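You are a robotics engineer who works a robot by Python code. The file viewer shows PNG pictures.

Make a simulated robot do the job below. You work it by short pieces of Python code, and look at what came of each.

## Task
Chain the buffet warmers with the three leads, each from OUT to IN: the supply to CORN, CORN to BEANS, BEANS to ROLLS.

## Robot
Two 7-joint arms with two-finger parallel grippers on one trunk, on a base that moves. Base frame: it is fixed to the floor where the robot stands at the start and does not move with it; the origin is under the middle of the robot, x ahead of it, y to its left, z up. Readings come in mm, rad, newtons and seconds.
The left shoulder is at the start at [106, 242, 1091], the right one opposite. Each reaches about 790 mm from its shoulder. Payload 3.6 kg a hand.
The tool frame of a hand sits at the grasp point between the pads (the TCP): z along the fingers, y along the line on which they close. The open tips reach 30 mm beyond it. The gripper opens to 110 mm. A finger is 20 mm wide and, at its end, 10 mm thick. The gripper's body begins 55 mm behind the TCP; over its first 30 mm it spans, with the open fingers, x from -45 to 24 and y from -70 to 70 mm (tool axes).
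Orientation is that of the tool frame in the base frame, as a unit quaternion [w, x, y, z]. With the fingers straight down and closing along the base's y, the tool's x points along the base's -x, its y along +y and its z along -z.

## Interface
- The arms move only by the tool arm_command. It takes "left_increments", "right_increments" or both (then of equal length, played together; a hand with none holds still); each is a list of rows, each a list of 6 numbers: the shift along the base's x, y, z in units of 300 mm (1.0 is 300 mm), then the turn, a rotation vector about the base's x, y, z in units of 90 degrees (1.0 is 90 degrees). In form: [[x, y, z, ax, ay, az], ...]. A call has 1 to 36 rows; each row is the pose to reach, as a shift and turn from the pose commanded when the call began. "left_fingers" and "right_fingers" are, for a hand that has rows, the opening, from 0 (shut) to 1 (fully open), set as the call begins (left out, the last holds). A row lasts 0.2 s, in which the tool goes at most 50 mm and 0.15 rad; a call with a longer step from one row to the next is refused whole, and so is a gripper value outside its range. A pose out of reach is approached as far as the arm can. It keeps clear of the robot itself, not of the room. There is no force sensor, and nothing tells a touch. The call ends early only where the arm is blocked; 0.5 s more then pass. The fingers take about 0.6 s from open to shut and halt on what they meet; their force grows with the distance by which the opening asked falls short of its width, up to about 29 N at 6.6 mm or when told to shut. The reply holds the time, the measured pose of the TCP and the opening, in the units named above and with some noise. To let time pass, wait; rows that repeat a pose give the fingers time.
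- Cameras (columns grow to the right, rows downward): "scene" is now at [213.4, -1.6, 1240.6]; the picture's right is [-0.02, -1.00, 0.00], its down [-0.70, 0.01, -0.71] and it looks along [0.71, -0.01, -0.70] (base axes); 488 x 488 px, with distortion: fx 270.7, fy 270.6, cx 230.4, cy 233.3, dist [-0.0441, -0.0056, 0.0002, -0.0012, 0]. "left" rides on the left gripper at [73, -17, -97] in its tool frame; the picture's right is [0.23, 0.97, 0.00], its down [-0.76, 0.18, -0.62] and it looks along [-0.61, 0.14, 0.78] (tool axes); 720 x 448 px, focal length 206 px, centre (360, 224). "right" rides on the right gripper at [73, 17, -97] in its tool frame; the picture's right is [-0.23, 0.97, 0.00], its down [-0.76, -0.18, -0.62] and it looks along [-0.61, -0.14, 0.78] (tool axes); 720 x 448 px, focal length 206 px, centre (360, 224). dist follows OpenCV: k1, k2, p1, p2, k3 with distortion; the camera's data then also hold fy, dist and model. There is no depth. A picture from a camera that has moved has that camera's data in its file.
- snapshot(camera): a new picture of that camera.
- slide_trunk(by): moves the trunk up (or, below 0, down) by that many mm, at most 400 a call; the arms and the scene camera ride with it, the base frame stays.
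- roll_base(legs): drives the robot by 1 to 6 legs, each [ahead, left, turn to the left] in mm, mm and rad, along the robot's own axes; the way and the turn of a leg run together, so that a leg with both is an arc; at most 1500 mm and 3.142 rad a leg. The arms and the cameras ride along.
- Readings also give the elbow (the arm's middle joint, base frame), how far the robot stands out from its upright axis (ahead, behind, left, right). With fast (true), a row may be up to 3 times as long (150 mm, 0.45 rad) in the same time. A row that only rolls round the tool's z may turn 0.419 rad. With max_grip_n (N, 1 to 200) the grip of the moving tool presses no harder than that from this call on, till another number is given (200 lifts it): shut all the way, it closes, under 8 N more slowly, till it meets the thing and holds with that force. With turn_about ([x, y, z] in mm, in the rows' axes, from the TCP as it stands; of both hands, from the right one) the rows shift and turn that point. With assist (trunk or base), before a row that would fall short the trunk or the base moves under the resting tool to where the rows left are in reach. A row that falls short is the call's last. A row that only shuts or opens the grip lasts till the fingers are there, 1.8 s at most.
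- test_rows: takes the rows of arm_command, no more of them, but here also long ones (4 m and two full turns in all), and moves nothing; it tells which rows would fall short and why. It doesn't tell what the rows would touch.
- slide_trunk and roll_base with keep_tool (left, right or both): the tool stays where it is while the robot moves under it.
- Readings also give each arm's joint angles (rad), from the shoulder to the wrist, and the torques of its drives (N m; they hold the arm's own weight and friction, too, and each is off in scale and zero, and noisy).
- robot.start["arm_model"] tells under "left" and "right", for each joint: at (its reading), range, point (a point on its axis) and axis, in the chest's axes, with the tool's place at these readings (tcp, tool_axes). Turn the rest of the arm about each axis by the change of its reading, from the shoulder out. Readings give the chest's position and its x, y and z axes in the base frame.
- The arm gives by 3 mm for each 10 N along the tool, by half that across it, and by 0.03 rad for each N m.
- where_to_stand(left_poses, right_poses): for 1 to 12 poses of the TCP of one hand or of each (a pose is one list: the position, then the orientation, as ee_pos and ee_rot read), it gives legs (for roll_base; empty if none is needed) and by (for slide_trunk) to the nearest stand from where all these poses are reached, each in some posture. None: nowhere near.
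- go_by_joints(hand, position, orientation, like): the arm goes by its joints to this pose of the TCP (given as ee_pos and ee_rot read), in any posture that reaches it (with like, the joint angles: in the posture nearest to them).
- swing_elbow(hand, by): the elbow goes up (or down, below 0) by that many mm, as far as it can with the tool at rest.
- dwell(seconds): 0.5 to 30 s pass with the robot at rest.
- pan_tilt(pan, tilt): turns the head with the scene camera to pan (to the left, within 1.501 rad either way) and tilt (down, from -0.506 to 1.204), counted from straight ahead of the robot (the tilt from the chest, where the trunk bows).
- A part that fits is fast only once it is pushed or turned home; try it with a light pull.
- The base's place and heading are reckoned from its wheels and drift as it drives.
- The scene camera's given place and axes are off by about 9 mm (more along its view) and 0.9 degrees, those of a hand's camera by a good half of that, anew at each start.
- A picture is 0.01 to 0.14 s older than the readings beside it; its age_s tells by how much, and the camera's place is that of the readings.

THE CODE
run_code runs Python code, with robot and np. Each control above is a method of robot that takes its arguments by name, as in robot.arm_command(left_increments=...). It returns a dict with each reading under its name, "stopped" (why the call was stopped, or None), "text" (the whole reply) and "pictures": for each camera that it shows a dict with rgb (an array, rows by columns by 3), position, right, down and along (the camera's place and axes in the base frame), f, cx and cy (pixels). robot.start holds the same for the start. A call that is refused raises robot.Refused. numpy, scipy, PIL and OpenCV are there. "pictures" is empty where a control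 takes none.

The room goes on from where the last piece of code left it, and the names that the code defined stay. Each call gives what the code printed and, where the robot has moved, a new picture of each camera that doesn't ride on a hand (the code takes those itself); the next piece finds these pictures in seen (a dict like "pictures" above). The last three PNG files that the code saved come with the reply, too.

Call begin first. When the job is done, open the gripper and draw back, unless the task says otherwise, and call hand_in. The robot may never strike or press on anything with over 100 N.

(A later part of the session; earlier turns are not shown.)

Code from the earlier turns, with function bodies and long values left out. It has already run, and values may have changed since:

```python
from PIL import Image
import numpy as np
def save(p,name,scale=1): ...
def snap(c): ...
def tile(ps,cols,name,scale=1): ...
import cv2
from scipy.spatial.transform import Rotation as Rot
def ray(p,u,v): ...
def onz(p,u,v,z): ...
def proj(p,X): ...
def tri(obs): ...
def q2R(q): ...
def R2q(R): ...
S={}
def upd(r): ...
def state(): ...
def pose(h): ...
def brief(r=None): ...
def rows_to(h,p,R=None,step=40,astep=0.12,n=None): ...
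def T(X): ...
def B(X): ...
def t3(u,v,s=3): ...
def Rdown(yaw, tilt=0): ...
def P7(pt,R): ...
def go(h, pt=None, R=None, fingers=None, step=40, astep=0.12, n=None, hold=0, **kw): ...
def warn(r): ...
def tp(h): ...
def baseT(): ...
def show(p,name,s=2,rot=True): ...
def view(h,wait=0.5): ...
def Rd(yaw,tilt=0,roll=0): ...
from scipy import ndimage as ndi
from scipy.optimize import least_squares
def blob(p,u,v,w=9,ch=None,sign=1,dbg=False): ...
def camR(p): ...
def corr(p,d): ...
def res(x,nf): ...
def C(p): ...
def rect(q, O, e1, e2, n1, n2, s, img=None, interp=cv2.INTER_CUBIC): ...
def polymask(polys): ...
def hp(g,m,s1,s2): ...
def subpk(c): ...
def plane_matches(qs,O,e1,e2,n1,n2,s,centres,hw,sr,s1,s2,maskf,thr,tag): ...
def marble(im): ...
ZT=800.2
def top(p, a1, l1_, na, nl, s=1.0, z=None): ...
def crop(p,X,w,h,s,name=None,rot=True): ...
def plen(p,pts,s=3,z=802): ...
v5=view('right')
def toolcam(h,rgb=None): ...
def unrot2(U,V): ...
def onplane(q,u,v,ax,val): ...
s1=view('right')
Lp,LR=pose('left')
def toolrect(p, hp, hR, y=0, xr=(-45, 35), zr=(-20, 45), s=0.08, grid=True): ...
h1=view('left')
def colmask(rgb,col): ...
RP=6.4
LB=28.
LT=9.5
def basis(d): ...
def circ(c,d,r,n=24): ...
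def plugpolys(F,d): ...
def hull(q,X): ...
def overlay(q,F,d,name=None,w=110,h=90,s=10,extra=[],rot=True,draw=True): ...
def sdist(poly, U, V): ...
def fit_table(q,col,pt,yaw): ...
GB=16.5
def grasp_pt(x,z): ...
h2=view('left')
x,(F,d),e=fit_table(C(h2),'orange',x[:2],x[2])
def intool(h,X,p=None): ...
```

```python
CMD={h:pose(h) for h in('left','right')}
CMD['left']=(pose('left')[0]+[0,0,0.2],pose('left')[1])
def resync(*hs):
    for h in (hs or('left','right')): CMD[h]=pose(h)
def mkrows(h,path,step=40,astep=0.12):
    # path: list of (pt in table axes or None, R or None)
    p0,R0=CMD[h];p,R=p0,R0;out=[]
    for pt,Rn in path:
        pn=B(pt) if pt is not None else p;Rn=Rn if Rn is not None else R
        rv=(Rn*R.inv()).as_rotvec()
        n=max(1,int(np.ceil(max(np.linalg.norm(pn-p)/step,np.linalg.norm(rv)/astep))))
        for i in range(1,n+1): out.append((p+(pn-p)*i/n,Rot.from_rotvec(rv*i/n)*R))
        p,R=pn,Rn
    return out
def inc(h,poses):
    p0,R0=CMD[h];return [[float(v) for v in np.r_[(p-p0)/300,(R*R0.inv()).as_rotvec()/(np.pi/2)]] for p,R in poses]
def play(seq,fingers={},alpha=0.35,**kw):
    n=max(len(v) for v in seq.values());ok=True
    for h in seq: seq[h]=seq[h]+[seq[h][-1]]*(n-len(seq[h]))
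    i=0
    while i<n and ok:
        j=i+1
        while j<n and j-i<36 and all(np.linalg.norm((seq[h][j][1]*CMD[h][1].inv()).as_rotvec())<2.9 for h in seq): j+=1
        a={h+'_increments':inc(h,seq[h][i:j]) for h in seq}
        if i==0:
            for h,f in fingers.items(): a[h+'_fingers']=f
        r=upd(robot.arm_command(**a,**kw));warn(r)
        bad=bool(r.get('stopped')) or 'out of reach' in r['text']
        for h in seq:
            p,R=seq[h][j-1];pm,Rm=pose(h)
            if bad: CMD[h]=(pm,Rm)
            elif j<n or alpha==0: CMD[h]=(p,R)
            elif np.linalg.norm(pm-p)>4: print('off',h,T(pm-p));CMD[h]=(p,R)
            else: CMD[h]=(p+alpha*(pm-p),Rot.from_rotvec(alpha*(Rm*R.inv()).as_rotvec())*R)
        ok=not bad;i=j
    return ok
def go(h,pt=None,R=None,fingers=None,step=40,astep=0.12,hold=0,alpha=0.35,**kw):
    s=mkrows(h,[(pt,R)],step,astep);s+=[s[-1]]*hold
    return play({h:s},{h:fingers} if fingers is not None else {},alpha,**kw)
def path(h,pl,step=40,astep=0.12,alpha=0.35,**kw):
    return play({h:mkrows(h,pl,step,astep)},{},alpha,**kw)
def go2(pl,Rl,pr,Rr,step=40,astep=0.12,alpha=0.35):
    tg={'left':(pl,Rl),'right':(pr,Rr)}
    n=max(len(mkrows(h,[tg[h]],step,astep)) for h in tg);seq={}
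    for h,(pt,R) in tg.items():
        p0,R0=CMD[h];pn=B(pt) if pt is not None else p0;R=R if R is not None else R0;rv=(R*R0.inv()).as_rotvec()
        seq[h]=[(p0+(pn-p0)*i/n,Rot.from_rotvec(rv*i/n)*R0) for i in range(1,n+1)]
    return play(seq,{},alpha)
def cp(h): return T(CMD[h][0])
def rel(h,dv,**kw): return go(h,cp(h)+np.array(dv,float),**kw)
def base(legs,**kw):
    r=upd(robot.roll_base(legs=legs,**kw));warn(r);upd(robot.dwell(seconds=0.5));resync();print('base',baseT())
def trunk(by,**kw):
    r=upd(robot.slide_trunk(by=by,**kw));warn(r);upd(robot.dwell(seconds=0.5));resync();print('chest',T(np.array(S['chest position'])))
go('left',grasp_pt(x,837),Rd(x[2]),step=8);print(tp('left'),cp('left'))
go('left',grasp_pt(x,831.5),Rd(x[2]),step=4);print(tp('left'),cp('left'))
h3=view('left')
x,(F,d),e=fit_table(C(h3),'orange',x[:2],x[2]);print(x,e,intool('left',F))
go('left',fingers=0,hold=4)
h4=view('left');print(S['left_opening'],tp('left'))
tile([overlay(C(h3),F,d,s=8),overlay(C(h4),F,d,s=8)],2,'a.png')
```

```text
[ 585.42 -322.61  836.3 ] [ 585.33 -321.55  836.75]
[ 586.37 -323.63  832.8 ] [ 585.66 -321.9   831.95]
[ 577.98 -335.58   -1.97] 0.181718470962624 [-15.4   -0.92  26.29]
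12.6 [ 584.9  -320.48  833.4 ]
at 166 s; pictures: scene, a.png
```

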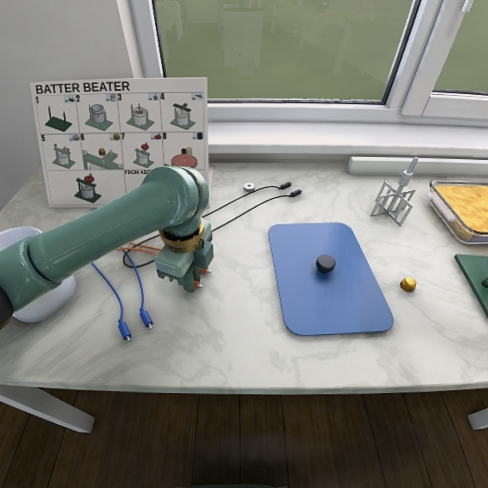

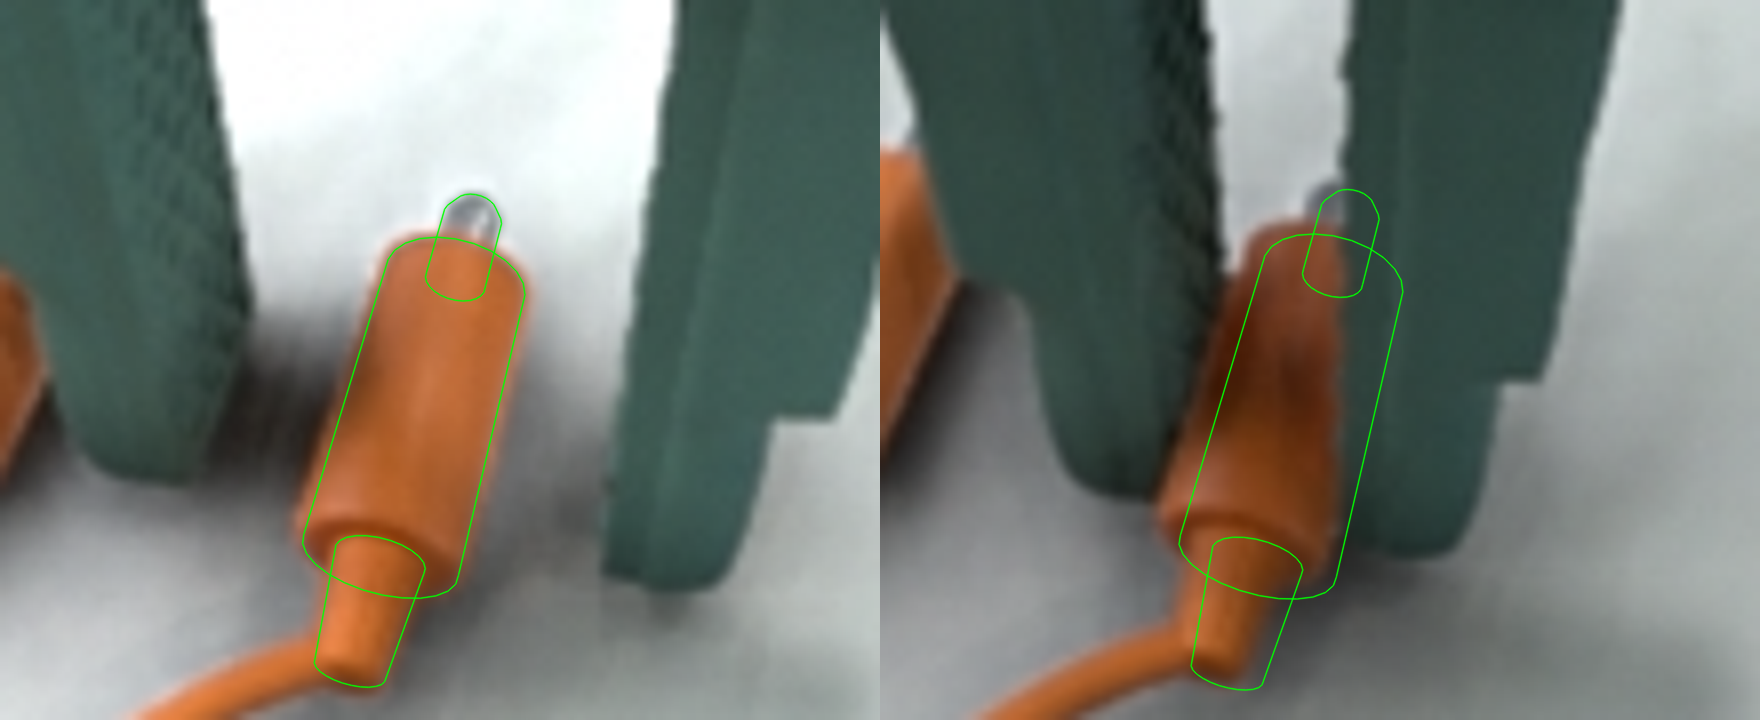

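```python
def tcrop(p,s=8,w=110,h=90,c=(-12,0,25)):
    q=toolcam(p['hand'],p['rgb']);u,v=proj(q,np.array(c,float))[0];x0,y0=int(u-w/2),int(v-h/2)
    return np.ascontiguousarray(np.rot90(np.array(Image.fromarray(p['rgb']).crop((x0,y0,x0+w,y0+h)).resize((w*s,h*s),Image.BICUBIC)),2))
rel('left',[0,0,40],step=10)
h5=view('left');print(S['left_opening'])
path('left',[([600,-280,950],None),([630,-220,1060],Rd(-1.2))],step=20)
h6=view('left');print(S['left_opening'])
tile([tcrop(h4,6),tcrop(h5,6),tcrop(h6,6)],3,'a.png')
upd(robot.pan_tilt(pan=0.3,tilt=0.7))
save(snap('scene'),'b.png',2.5)
```

```text
12.6
12.6
at 172 s; pictures: scene, a.png, b.png
```

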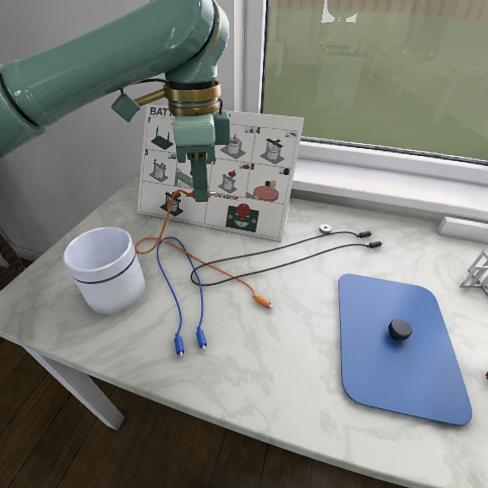

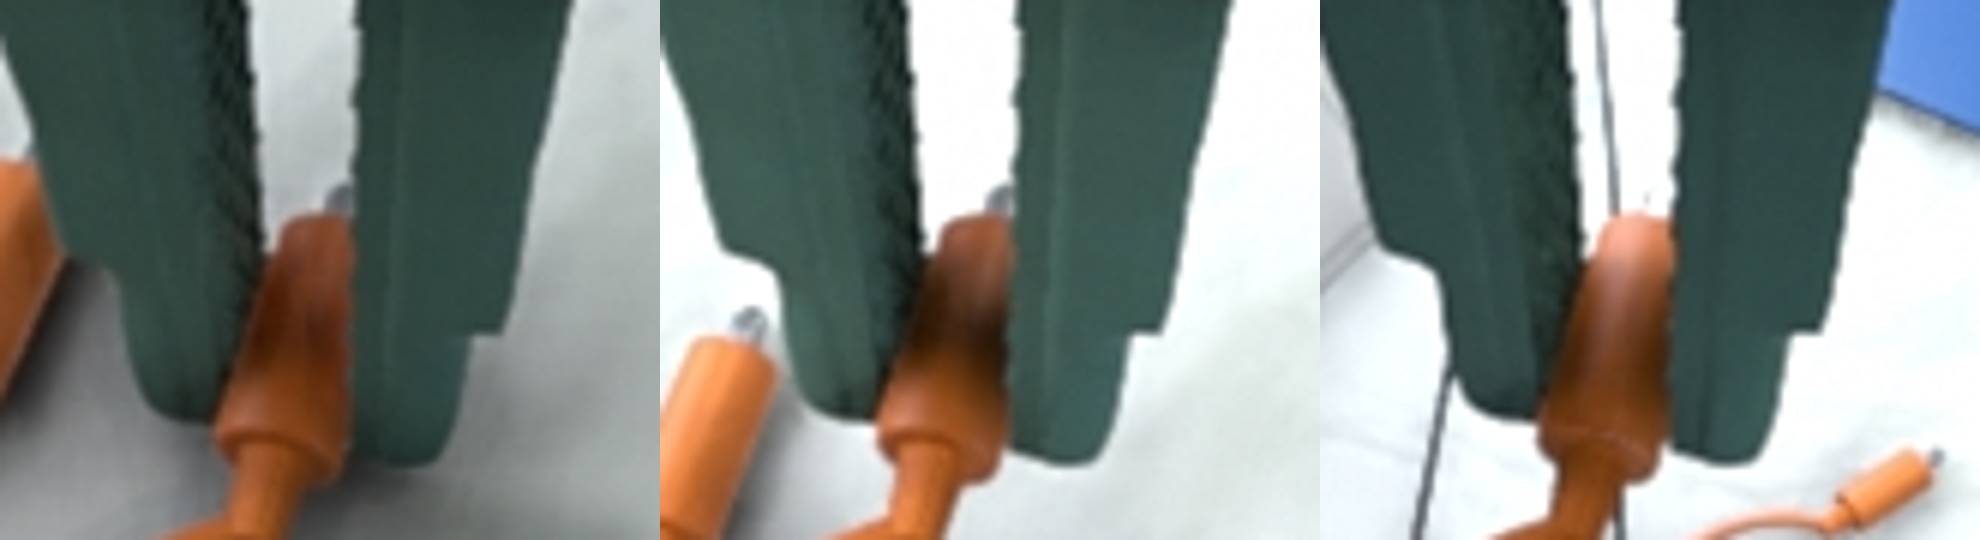

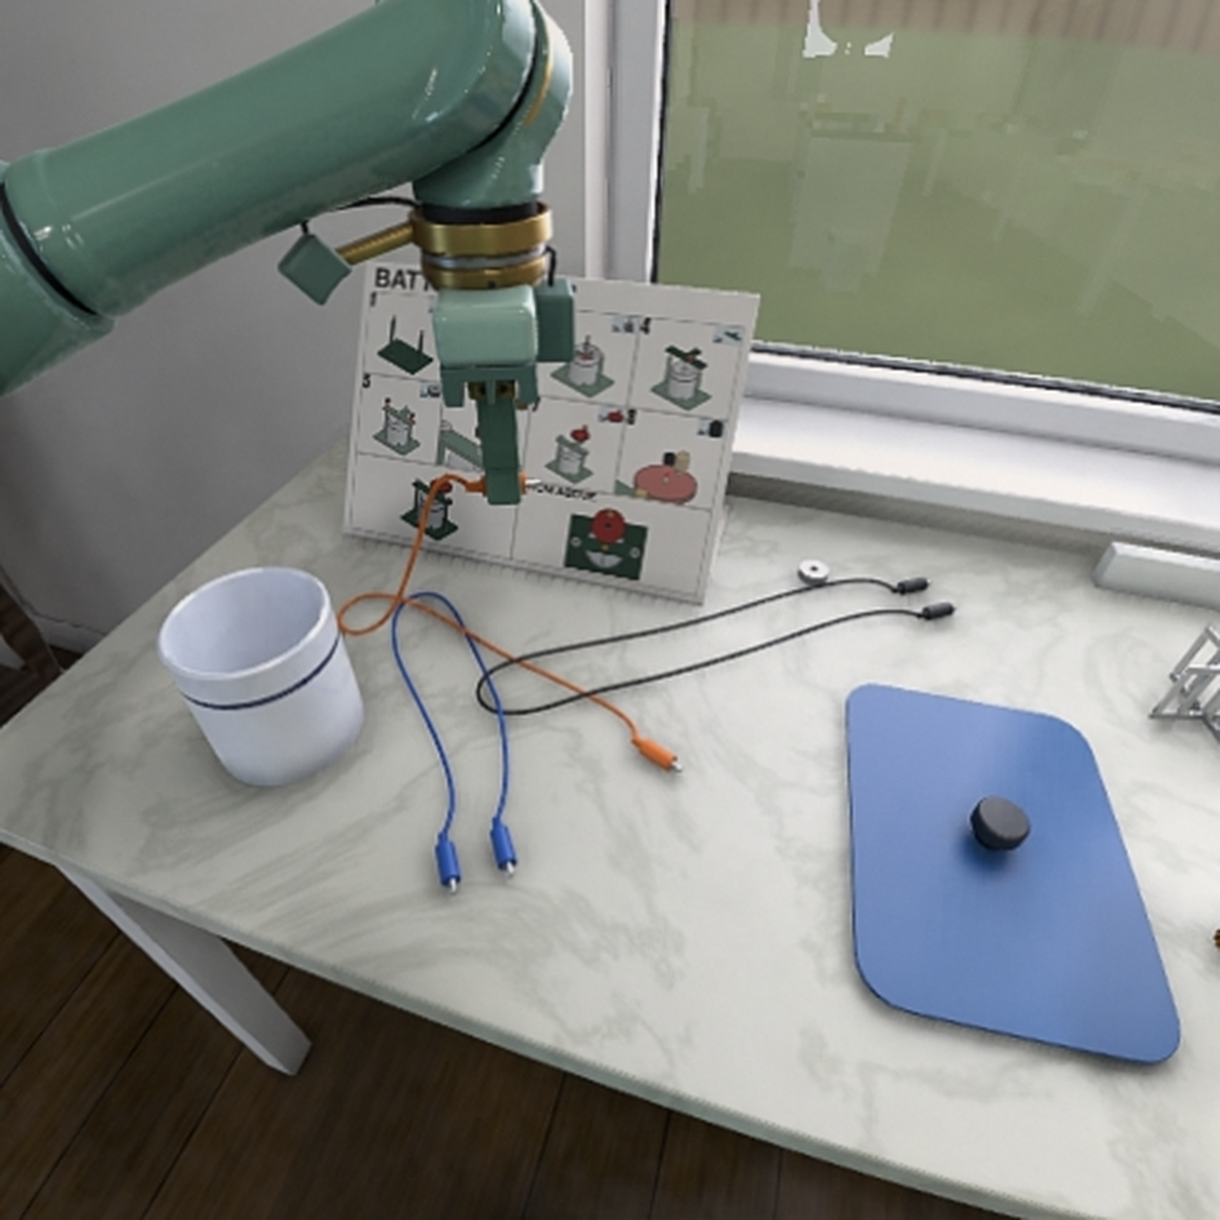

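```python
go('left',[640,-130,1110],Rd(-0.6),step=20)
trunk(200)
upd(robot.pan_tilt(pan=0.3,tilt=0.85))
save(snap('scene'),'b.png',2.5);print(tp('left'))
```

```text
chest [ 107.6  -391.05 1305.1 ]
[ 641.09 -130.83 1308.7 ]
at 179 s; pictures: scene, b.png
```

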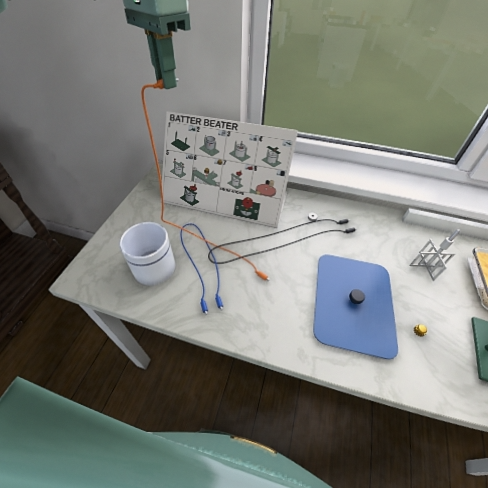

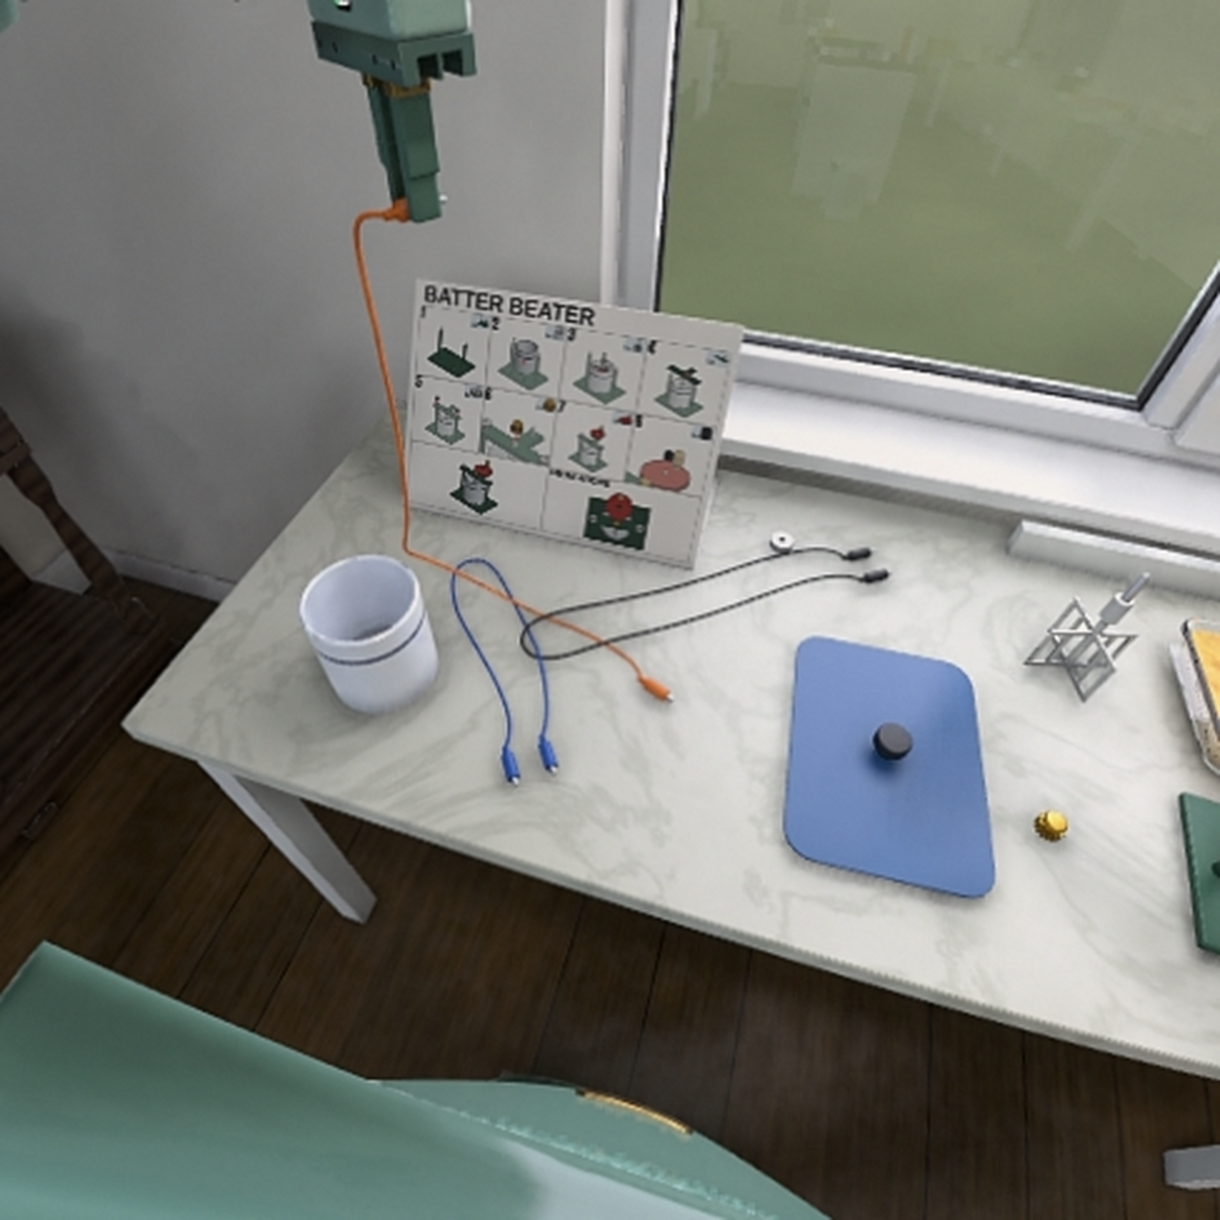

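```python
def scrop(X,w=200,h=140,s=4):
    return crop(snap('scene'),B(X),w,h,s)
fr=[]
for i in range(4):
    trunk(55)
    fr.append(scrop([700,-260,802]))
tile(fr,2,'a.png');print(tp('left'),S['left_opening'])
```

```text
chest [  97.85 -390.89 1361.1 ]
chest [  92.29 -391.02 1417.7 ]
chest [  87.84 -390.54 1471.2 ]
chest [  87.63 -390.89 1527.8 ]
[ 640.28 -130.38 1528.9 ] 12.6
at 186 s; pictures: scene, a.png
```

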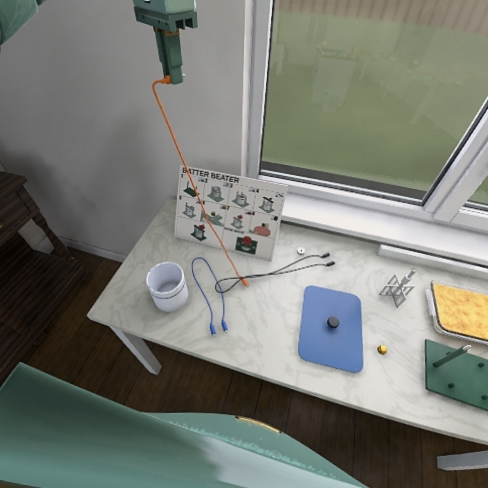

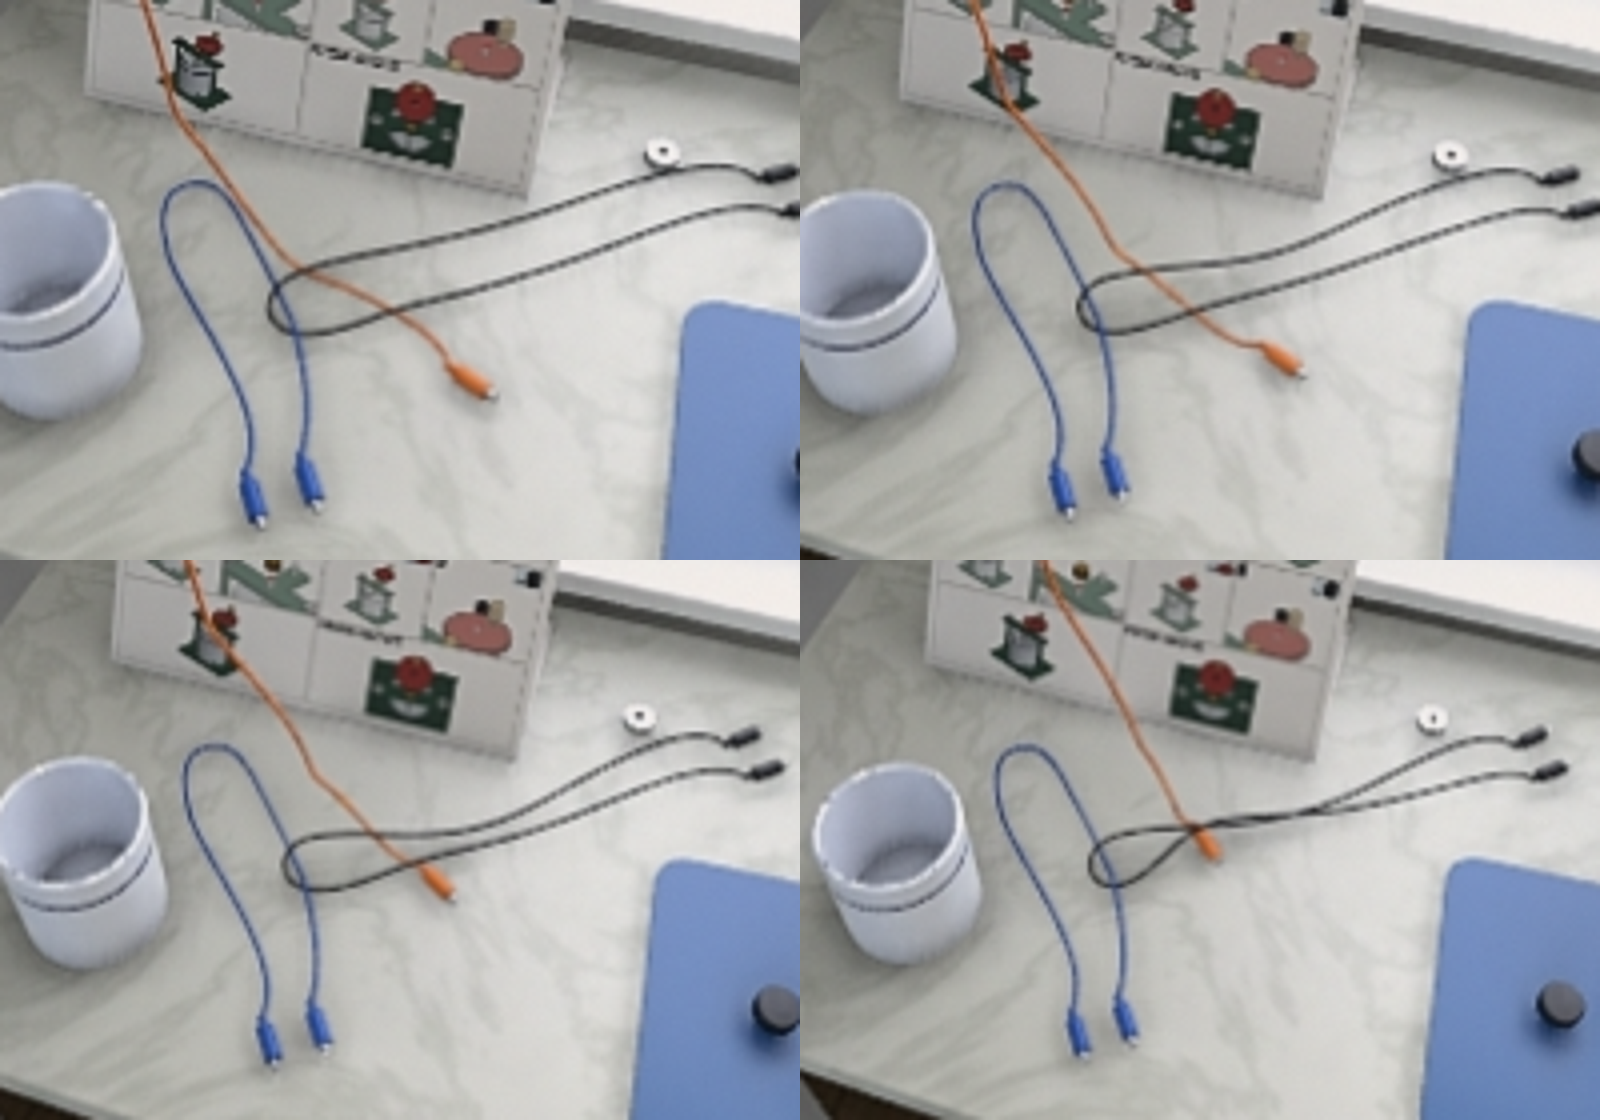

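```python
fr=[]
go('left',[640,-170,1555],step=10);fr.append(scrop([700,-260,802]))
for i in range(3):
    trunk(30)
    fr.append(scrop([700,-260,802]))
tile(fr,2,'a.png');print(tp('left'),S['left_opening'],S['trunk travel left (down, up)'])
```

```text
chest [  86.1  -390.44 1556.8 ]
chest [  85.55 -390.18 1586.9 ]
chest [  84.9  -389.57 1616.8 ]
[ 640.3  -170.95 1644.7 ] 12.6 [-731.0, 32.0]
at 193 s; pictures: scene, a.png
```

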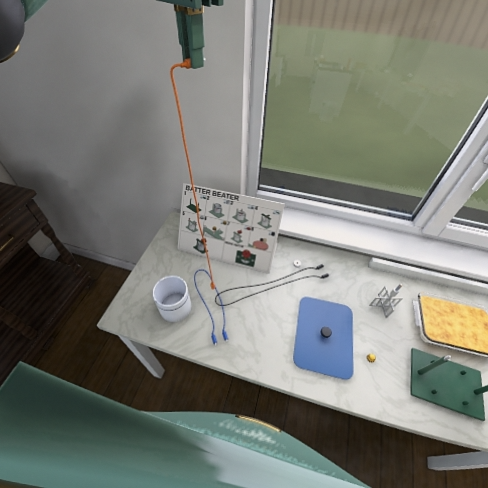

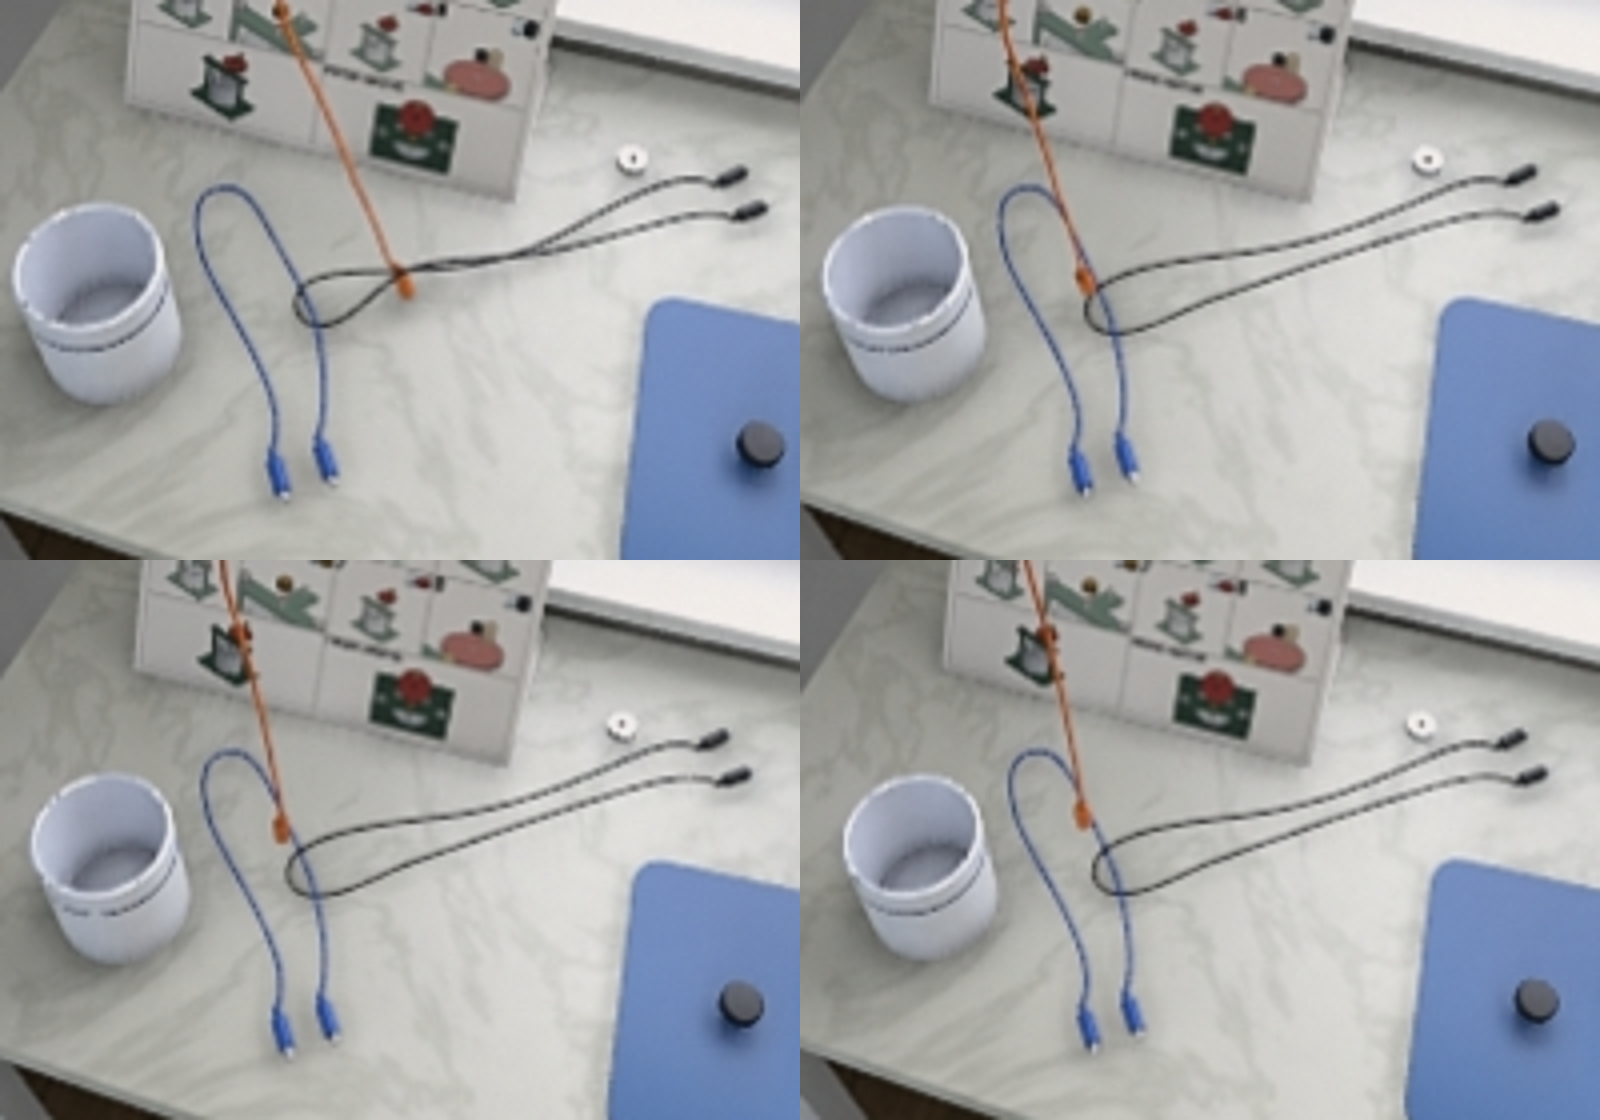

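```python
go('left',[610,-270,1640],Rd(0),step=10,astep=0.05)
base([[0,-110,0]])
upd(robot.dwell(seconds=3))
upd(robot.pan_tilt(pan=0.2,tilt=0.9))
fr=[scrop([560,-380,802],160,140)]
print(tp('left'))
rel('left',[0,0,-45],step=8);fr.append(scrop([560,-380,802],160,140))
rel('left',[-30,0,-25],step=8);fr.append(scrop([560,-380,802],160,140))
tile(fr,3,'a.png');print(tp('left'))
```

```text
base (array([  82.33, -502.46]), -0.006999999999999951)
[ 609.7  -381.29 1640.4 ]
[ 578.04 -381.54 1570.7 ]
at 208 s; pictures: scene, a.png
```

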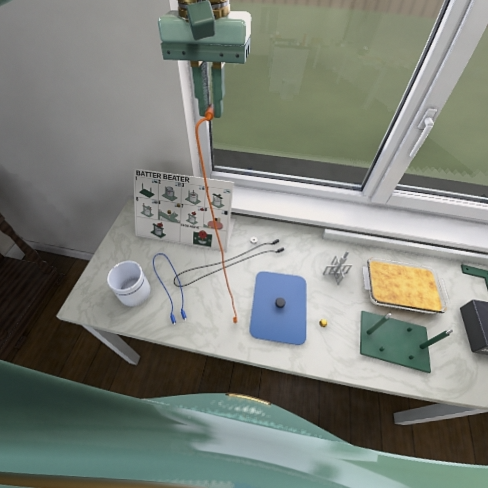

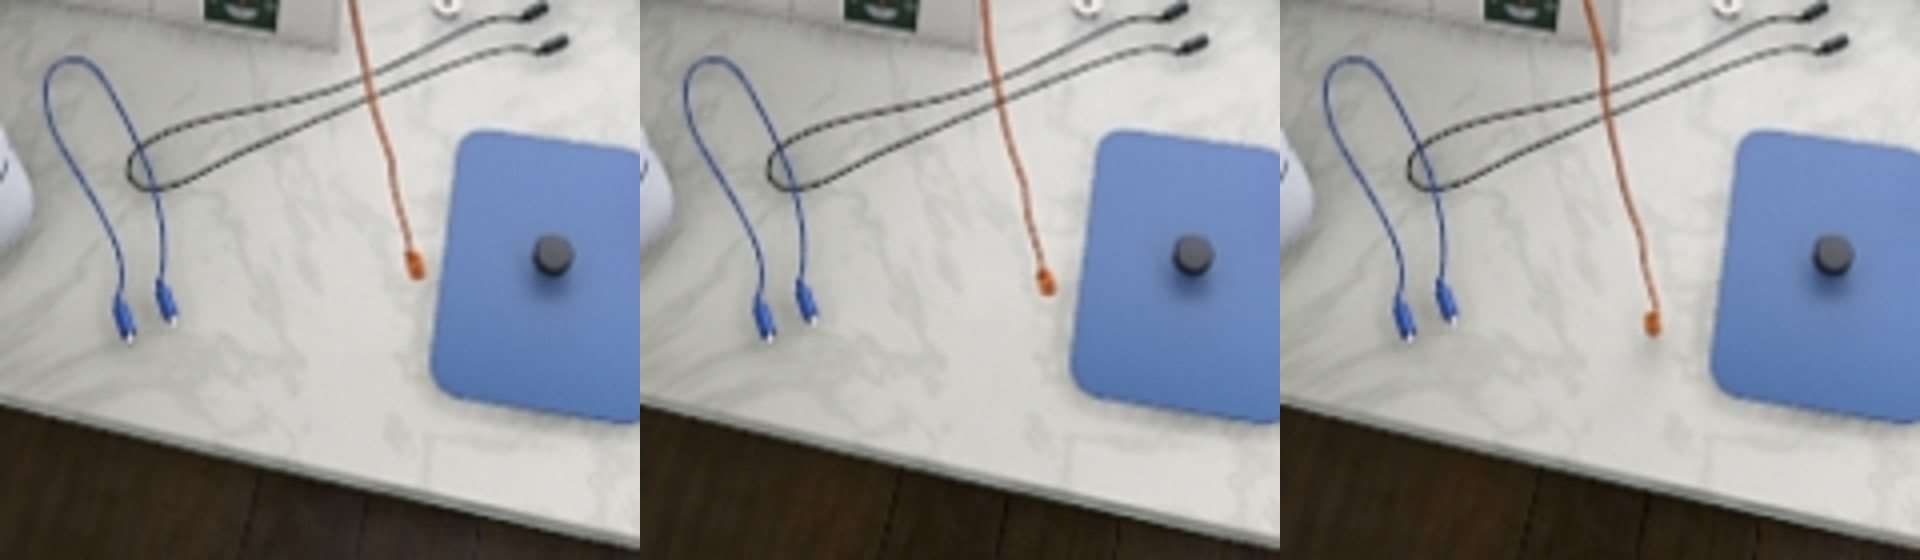

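```python
upd(robot.dwell(seconds=3))
sv=snap('scene');lv=view('left',0);rv=view('right',0)
show(lv,'a.png');show(rv,'b.png');save(sv,'c.png',2)
```

```text
at 213 s; pictures: scene, a.png, b.png, c.png
```

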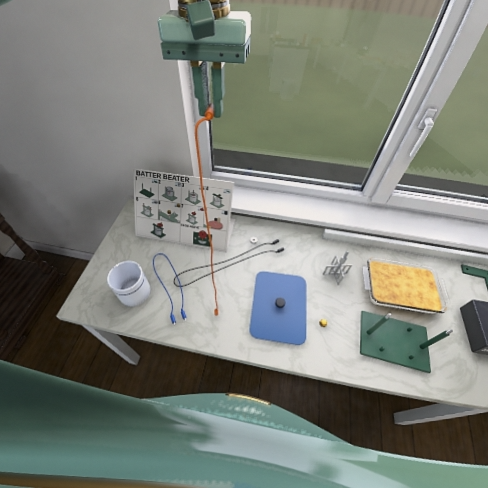

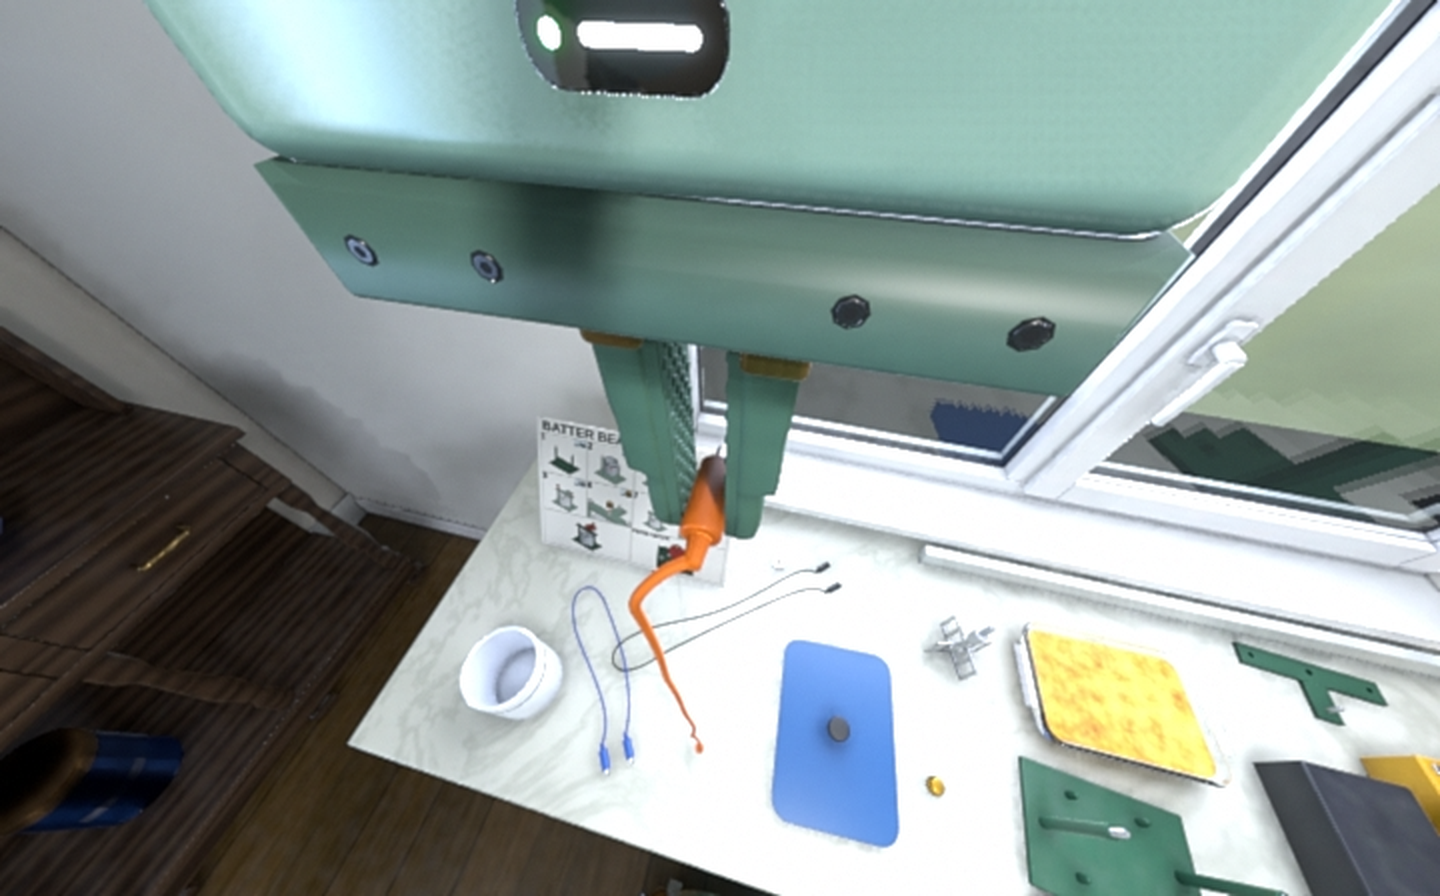

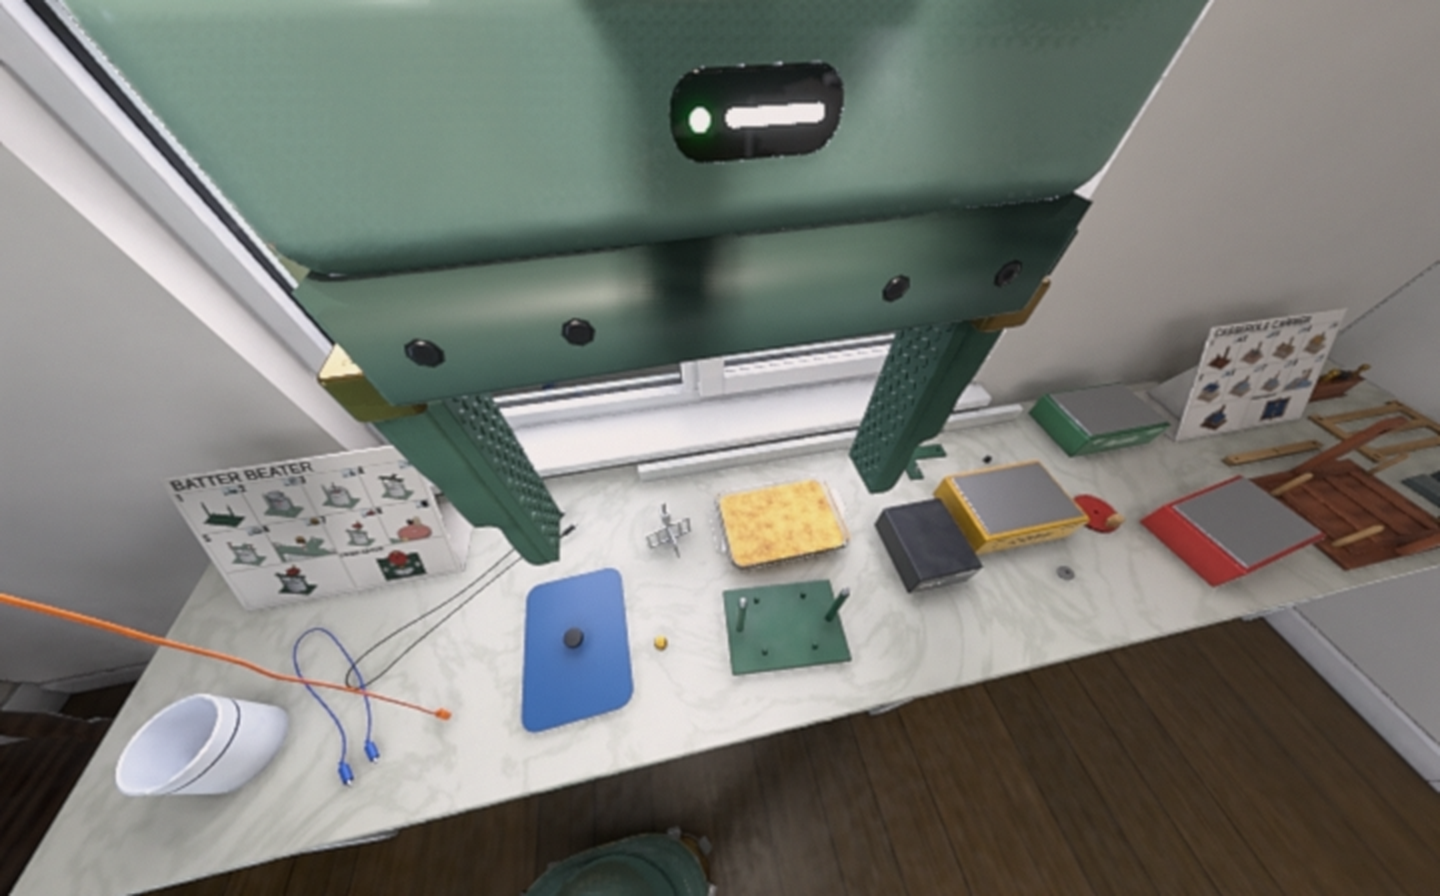

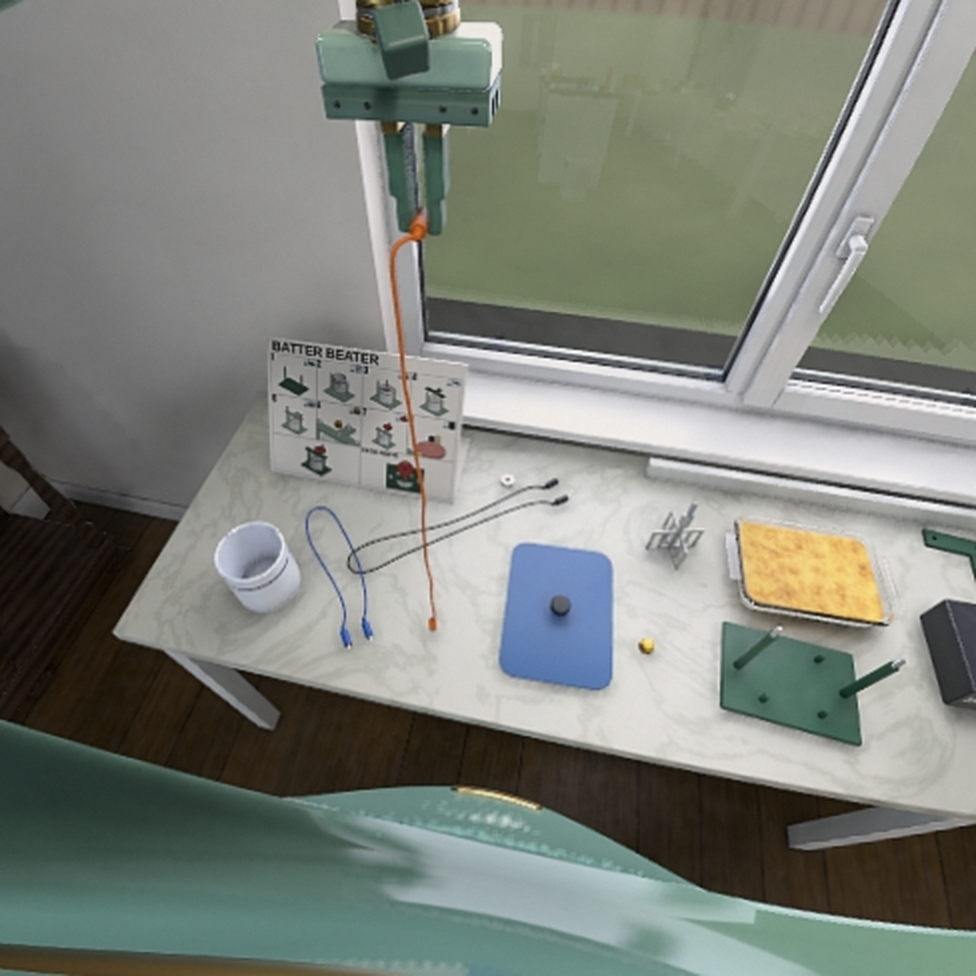

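```python
X,e=tri([(C(lv),*unrot2(699,747)),(C(rv),*unrot2(443,714))]);print(T(X),e)
X,e=tri([(C(lv),*unrot2(699,747)),(C(rv),*unrot2(443,714)),(sv,216,312)]);print(T(X),e)
go('left',[640,-395,1570],step=5)
upd(robot.dwell(seconds=2))
dz=X[2]-24-ZT
print('dz',dz)
rel('left',[0,0,-max(dz,0)-3],step=6)
fr=[scrop([560,-380,802],160,140)]
rel('left',[-90,0,-35],step=12);fr.append(scrop([560,-380,802],160,140))
rel('left',[-60,0,-60],step=12);fr.append(scrop([560,-380,802],160,140))
tile(fr,3,'a.png');print(tp('left'))
```

```text
[ 538.01 -362.58  816.67] [0.9, 0.9]
[ 538.6  -362.11  818.5 ] [0.9, 2.0, 2.3]
dz -5.700779124373639
[ 487.65 -395.63 1471.2 ]
at 224 s; pictures: scene, a.png
```

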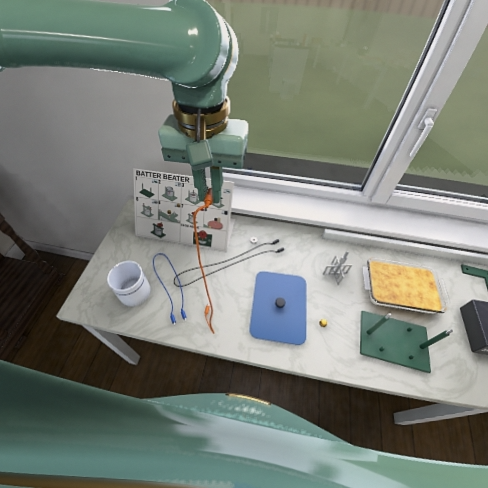

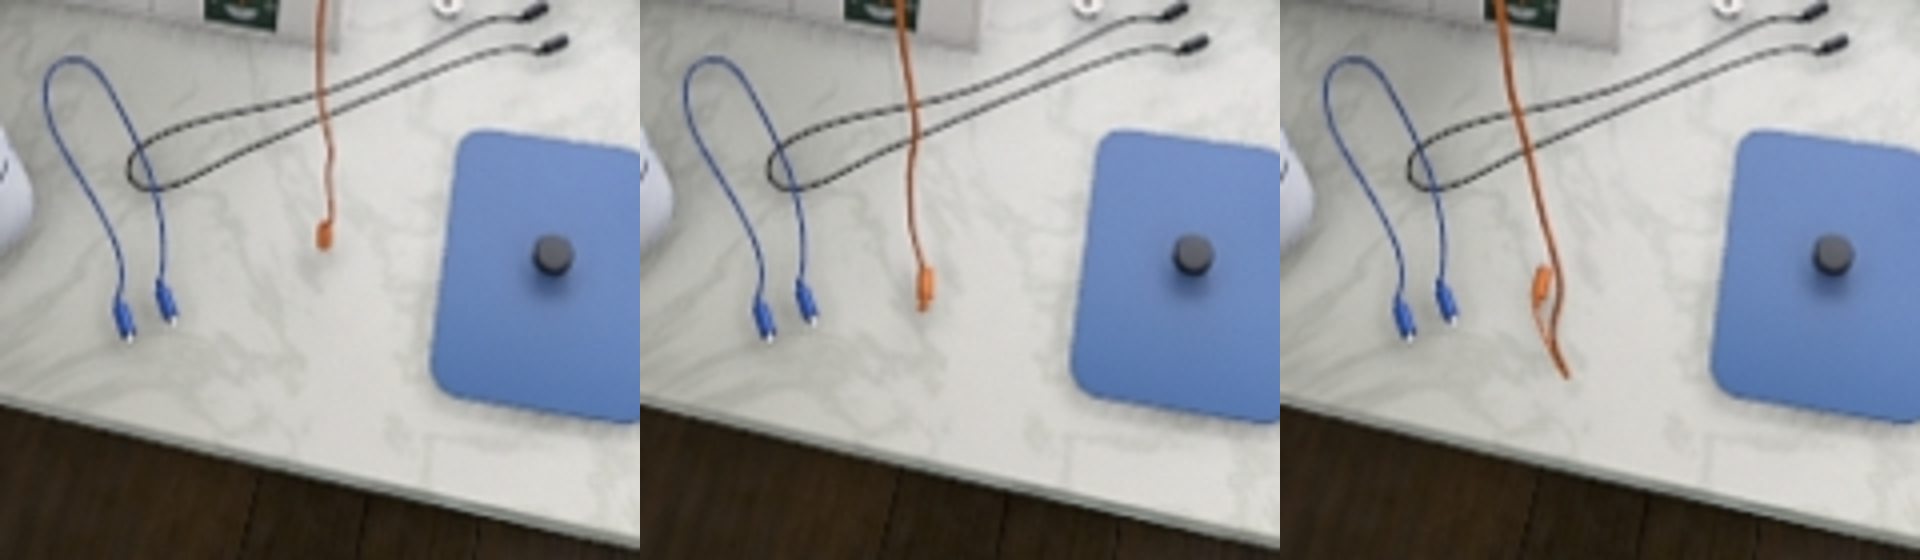

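```python
go('left',[490,-370,1420],step=12)
trunk(-70)
base([[0,190,0]])
trunk(-90)
trunk(-350,keep_tool='left')
print(tp('left'),tp('right'));brief()
upd(robot.pan_tilt(pan=0,tilt=0.8))
save(snap('scene'),'a.png',2.5)
```

```text
chest [  85.79 -501.71 1547.2 ]
base (array([  80.78, -311.3 ]), -0.006999999999999951)
chest [  89.47 -310.84 1458.1 ]
  !! left hand out of reach, approached as far as the arm can: row 1
chest [ 114.99 -311.28 1266.1 ]
[ 492.01 -178.79 1259.2 ] [ 421.14 -638.64 1220.3 ]
t 237.5 stopped None base [165.6, -275.7, 0.279]
  left [522.5, -32.2, 1259.2] [-0.001, -0.14, 0.99, -0.003] open 12.6 q [2.379, 0.574, -1.881, 1.82, 2.773, -1.868, 1.738]
  right [584.7, -493.3, 1220.3] [0.001, -0.146, 0.989, -0.001] open 110.2 q [2.264, 1.271, -1.728, 2.166, 2.796, -2.293, 1.752]
at 239 s; pictures: scene, a.png
```

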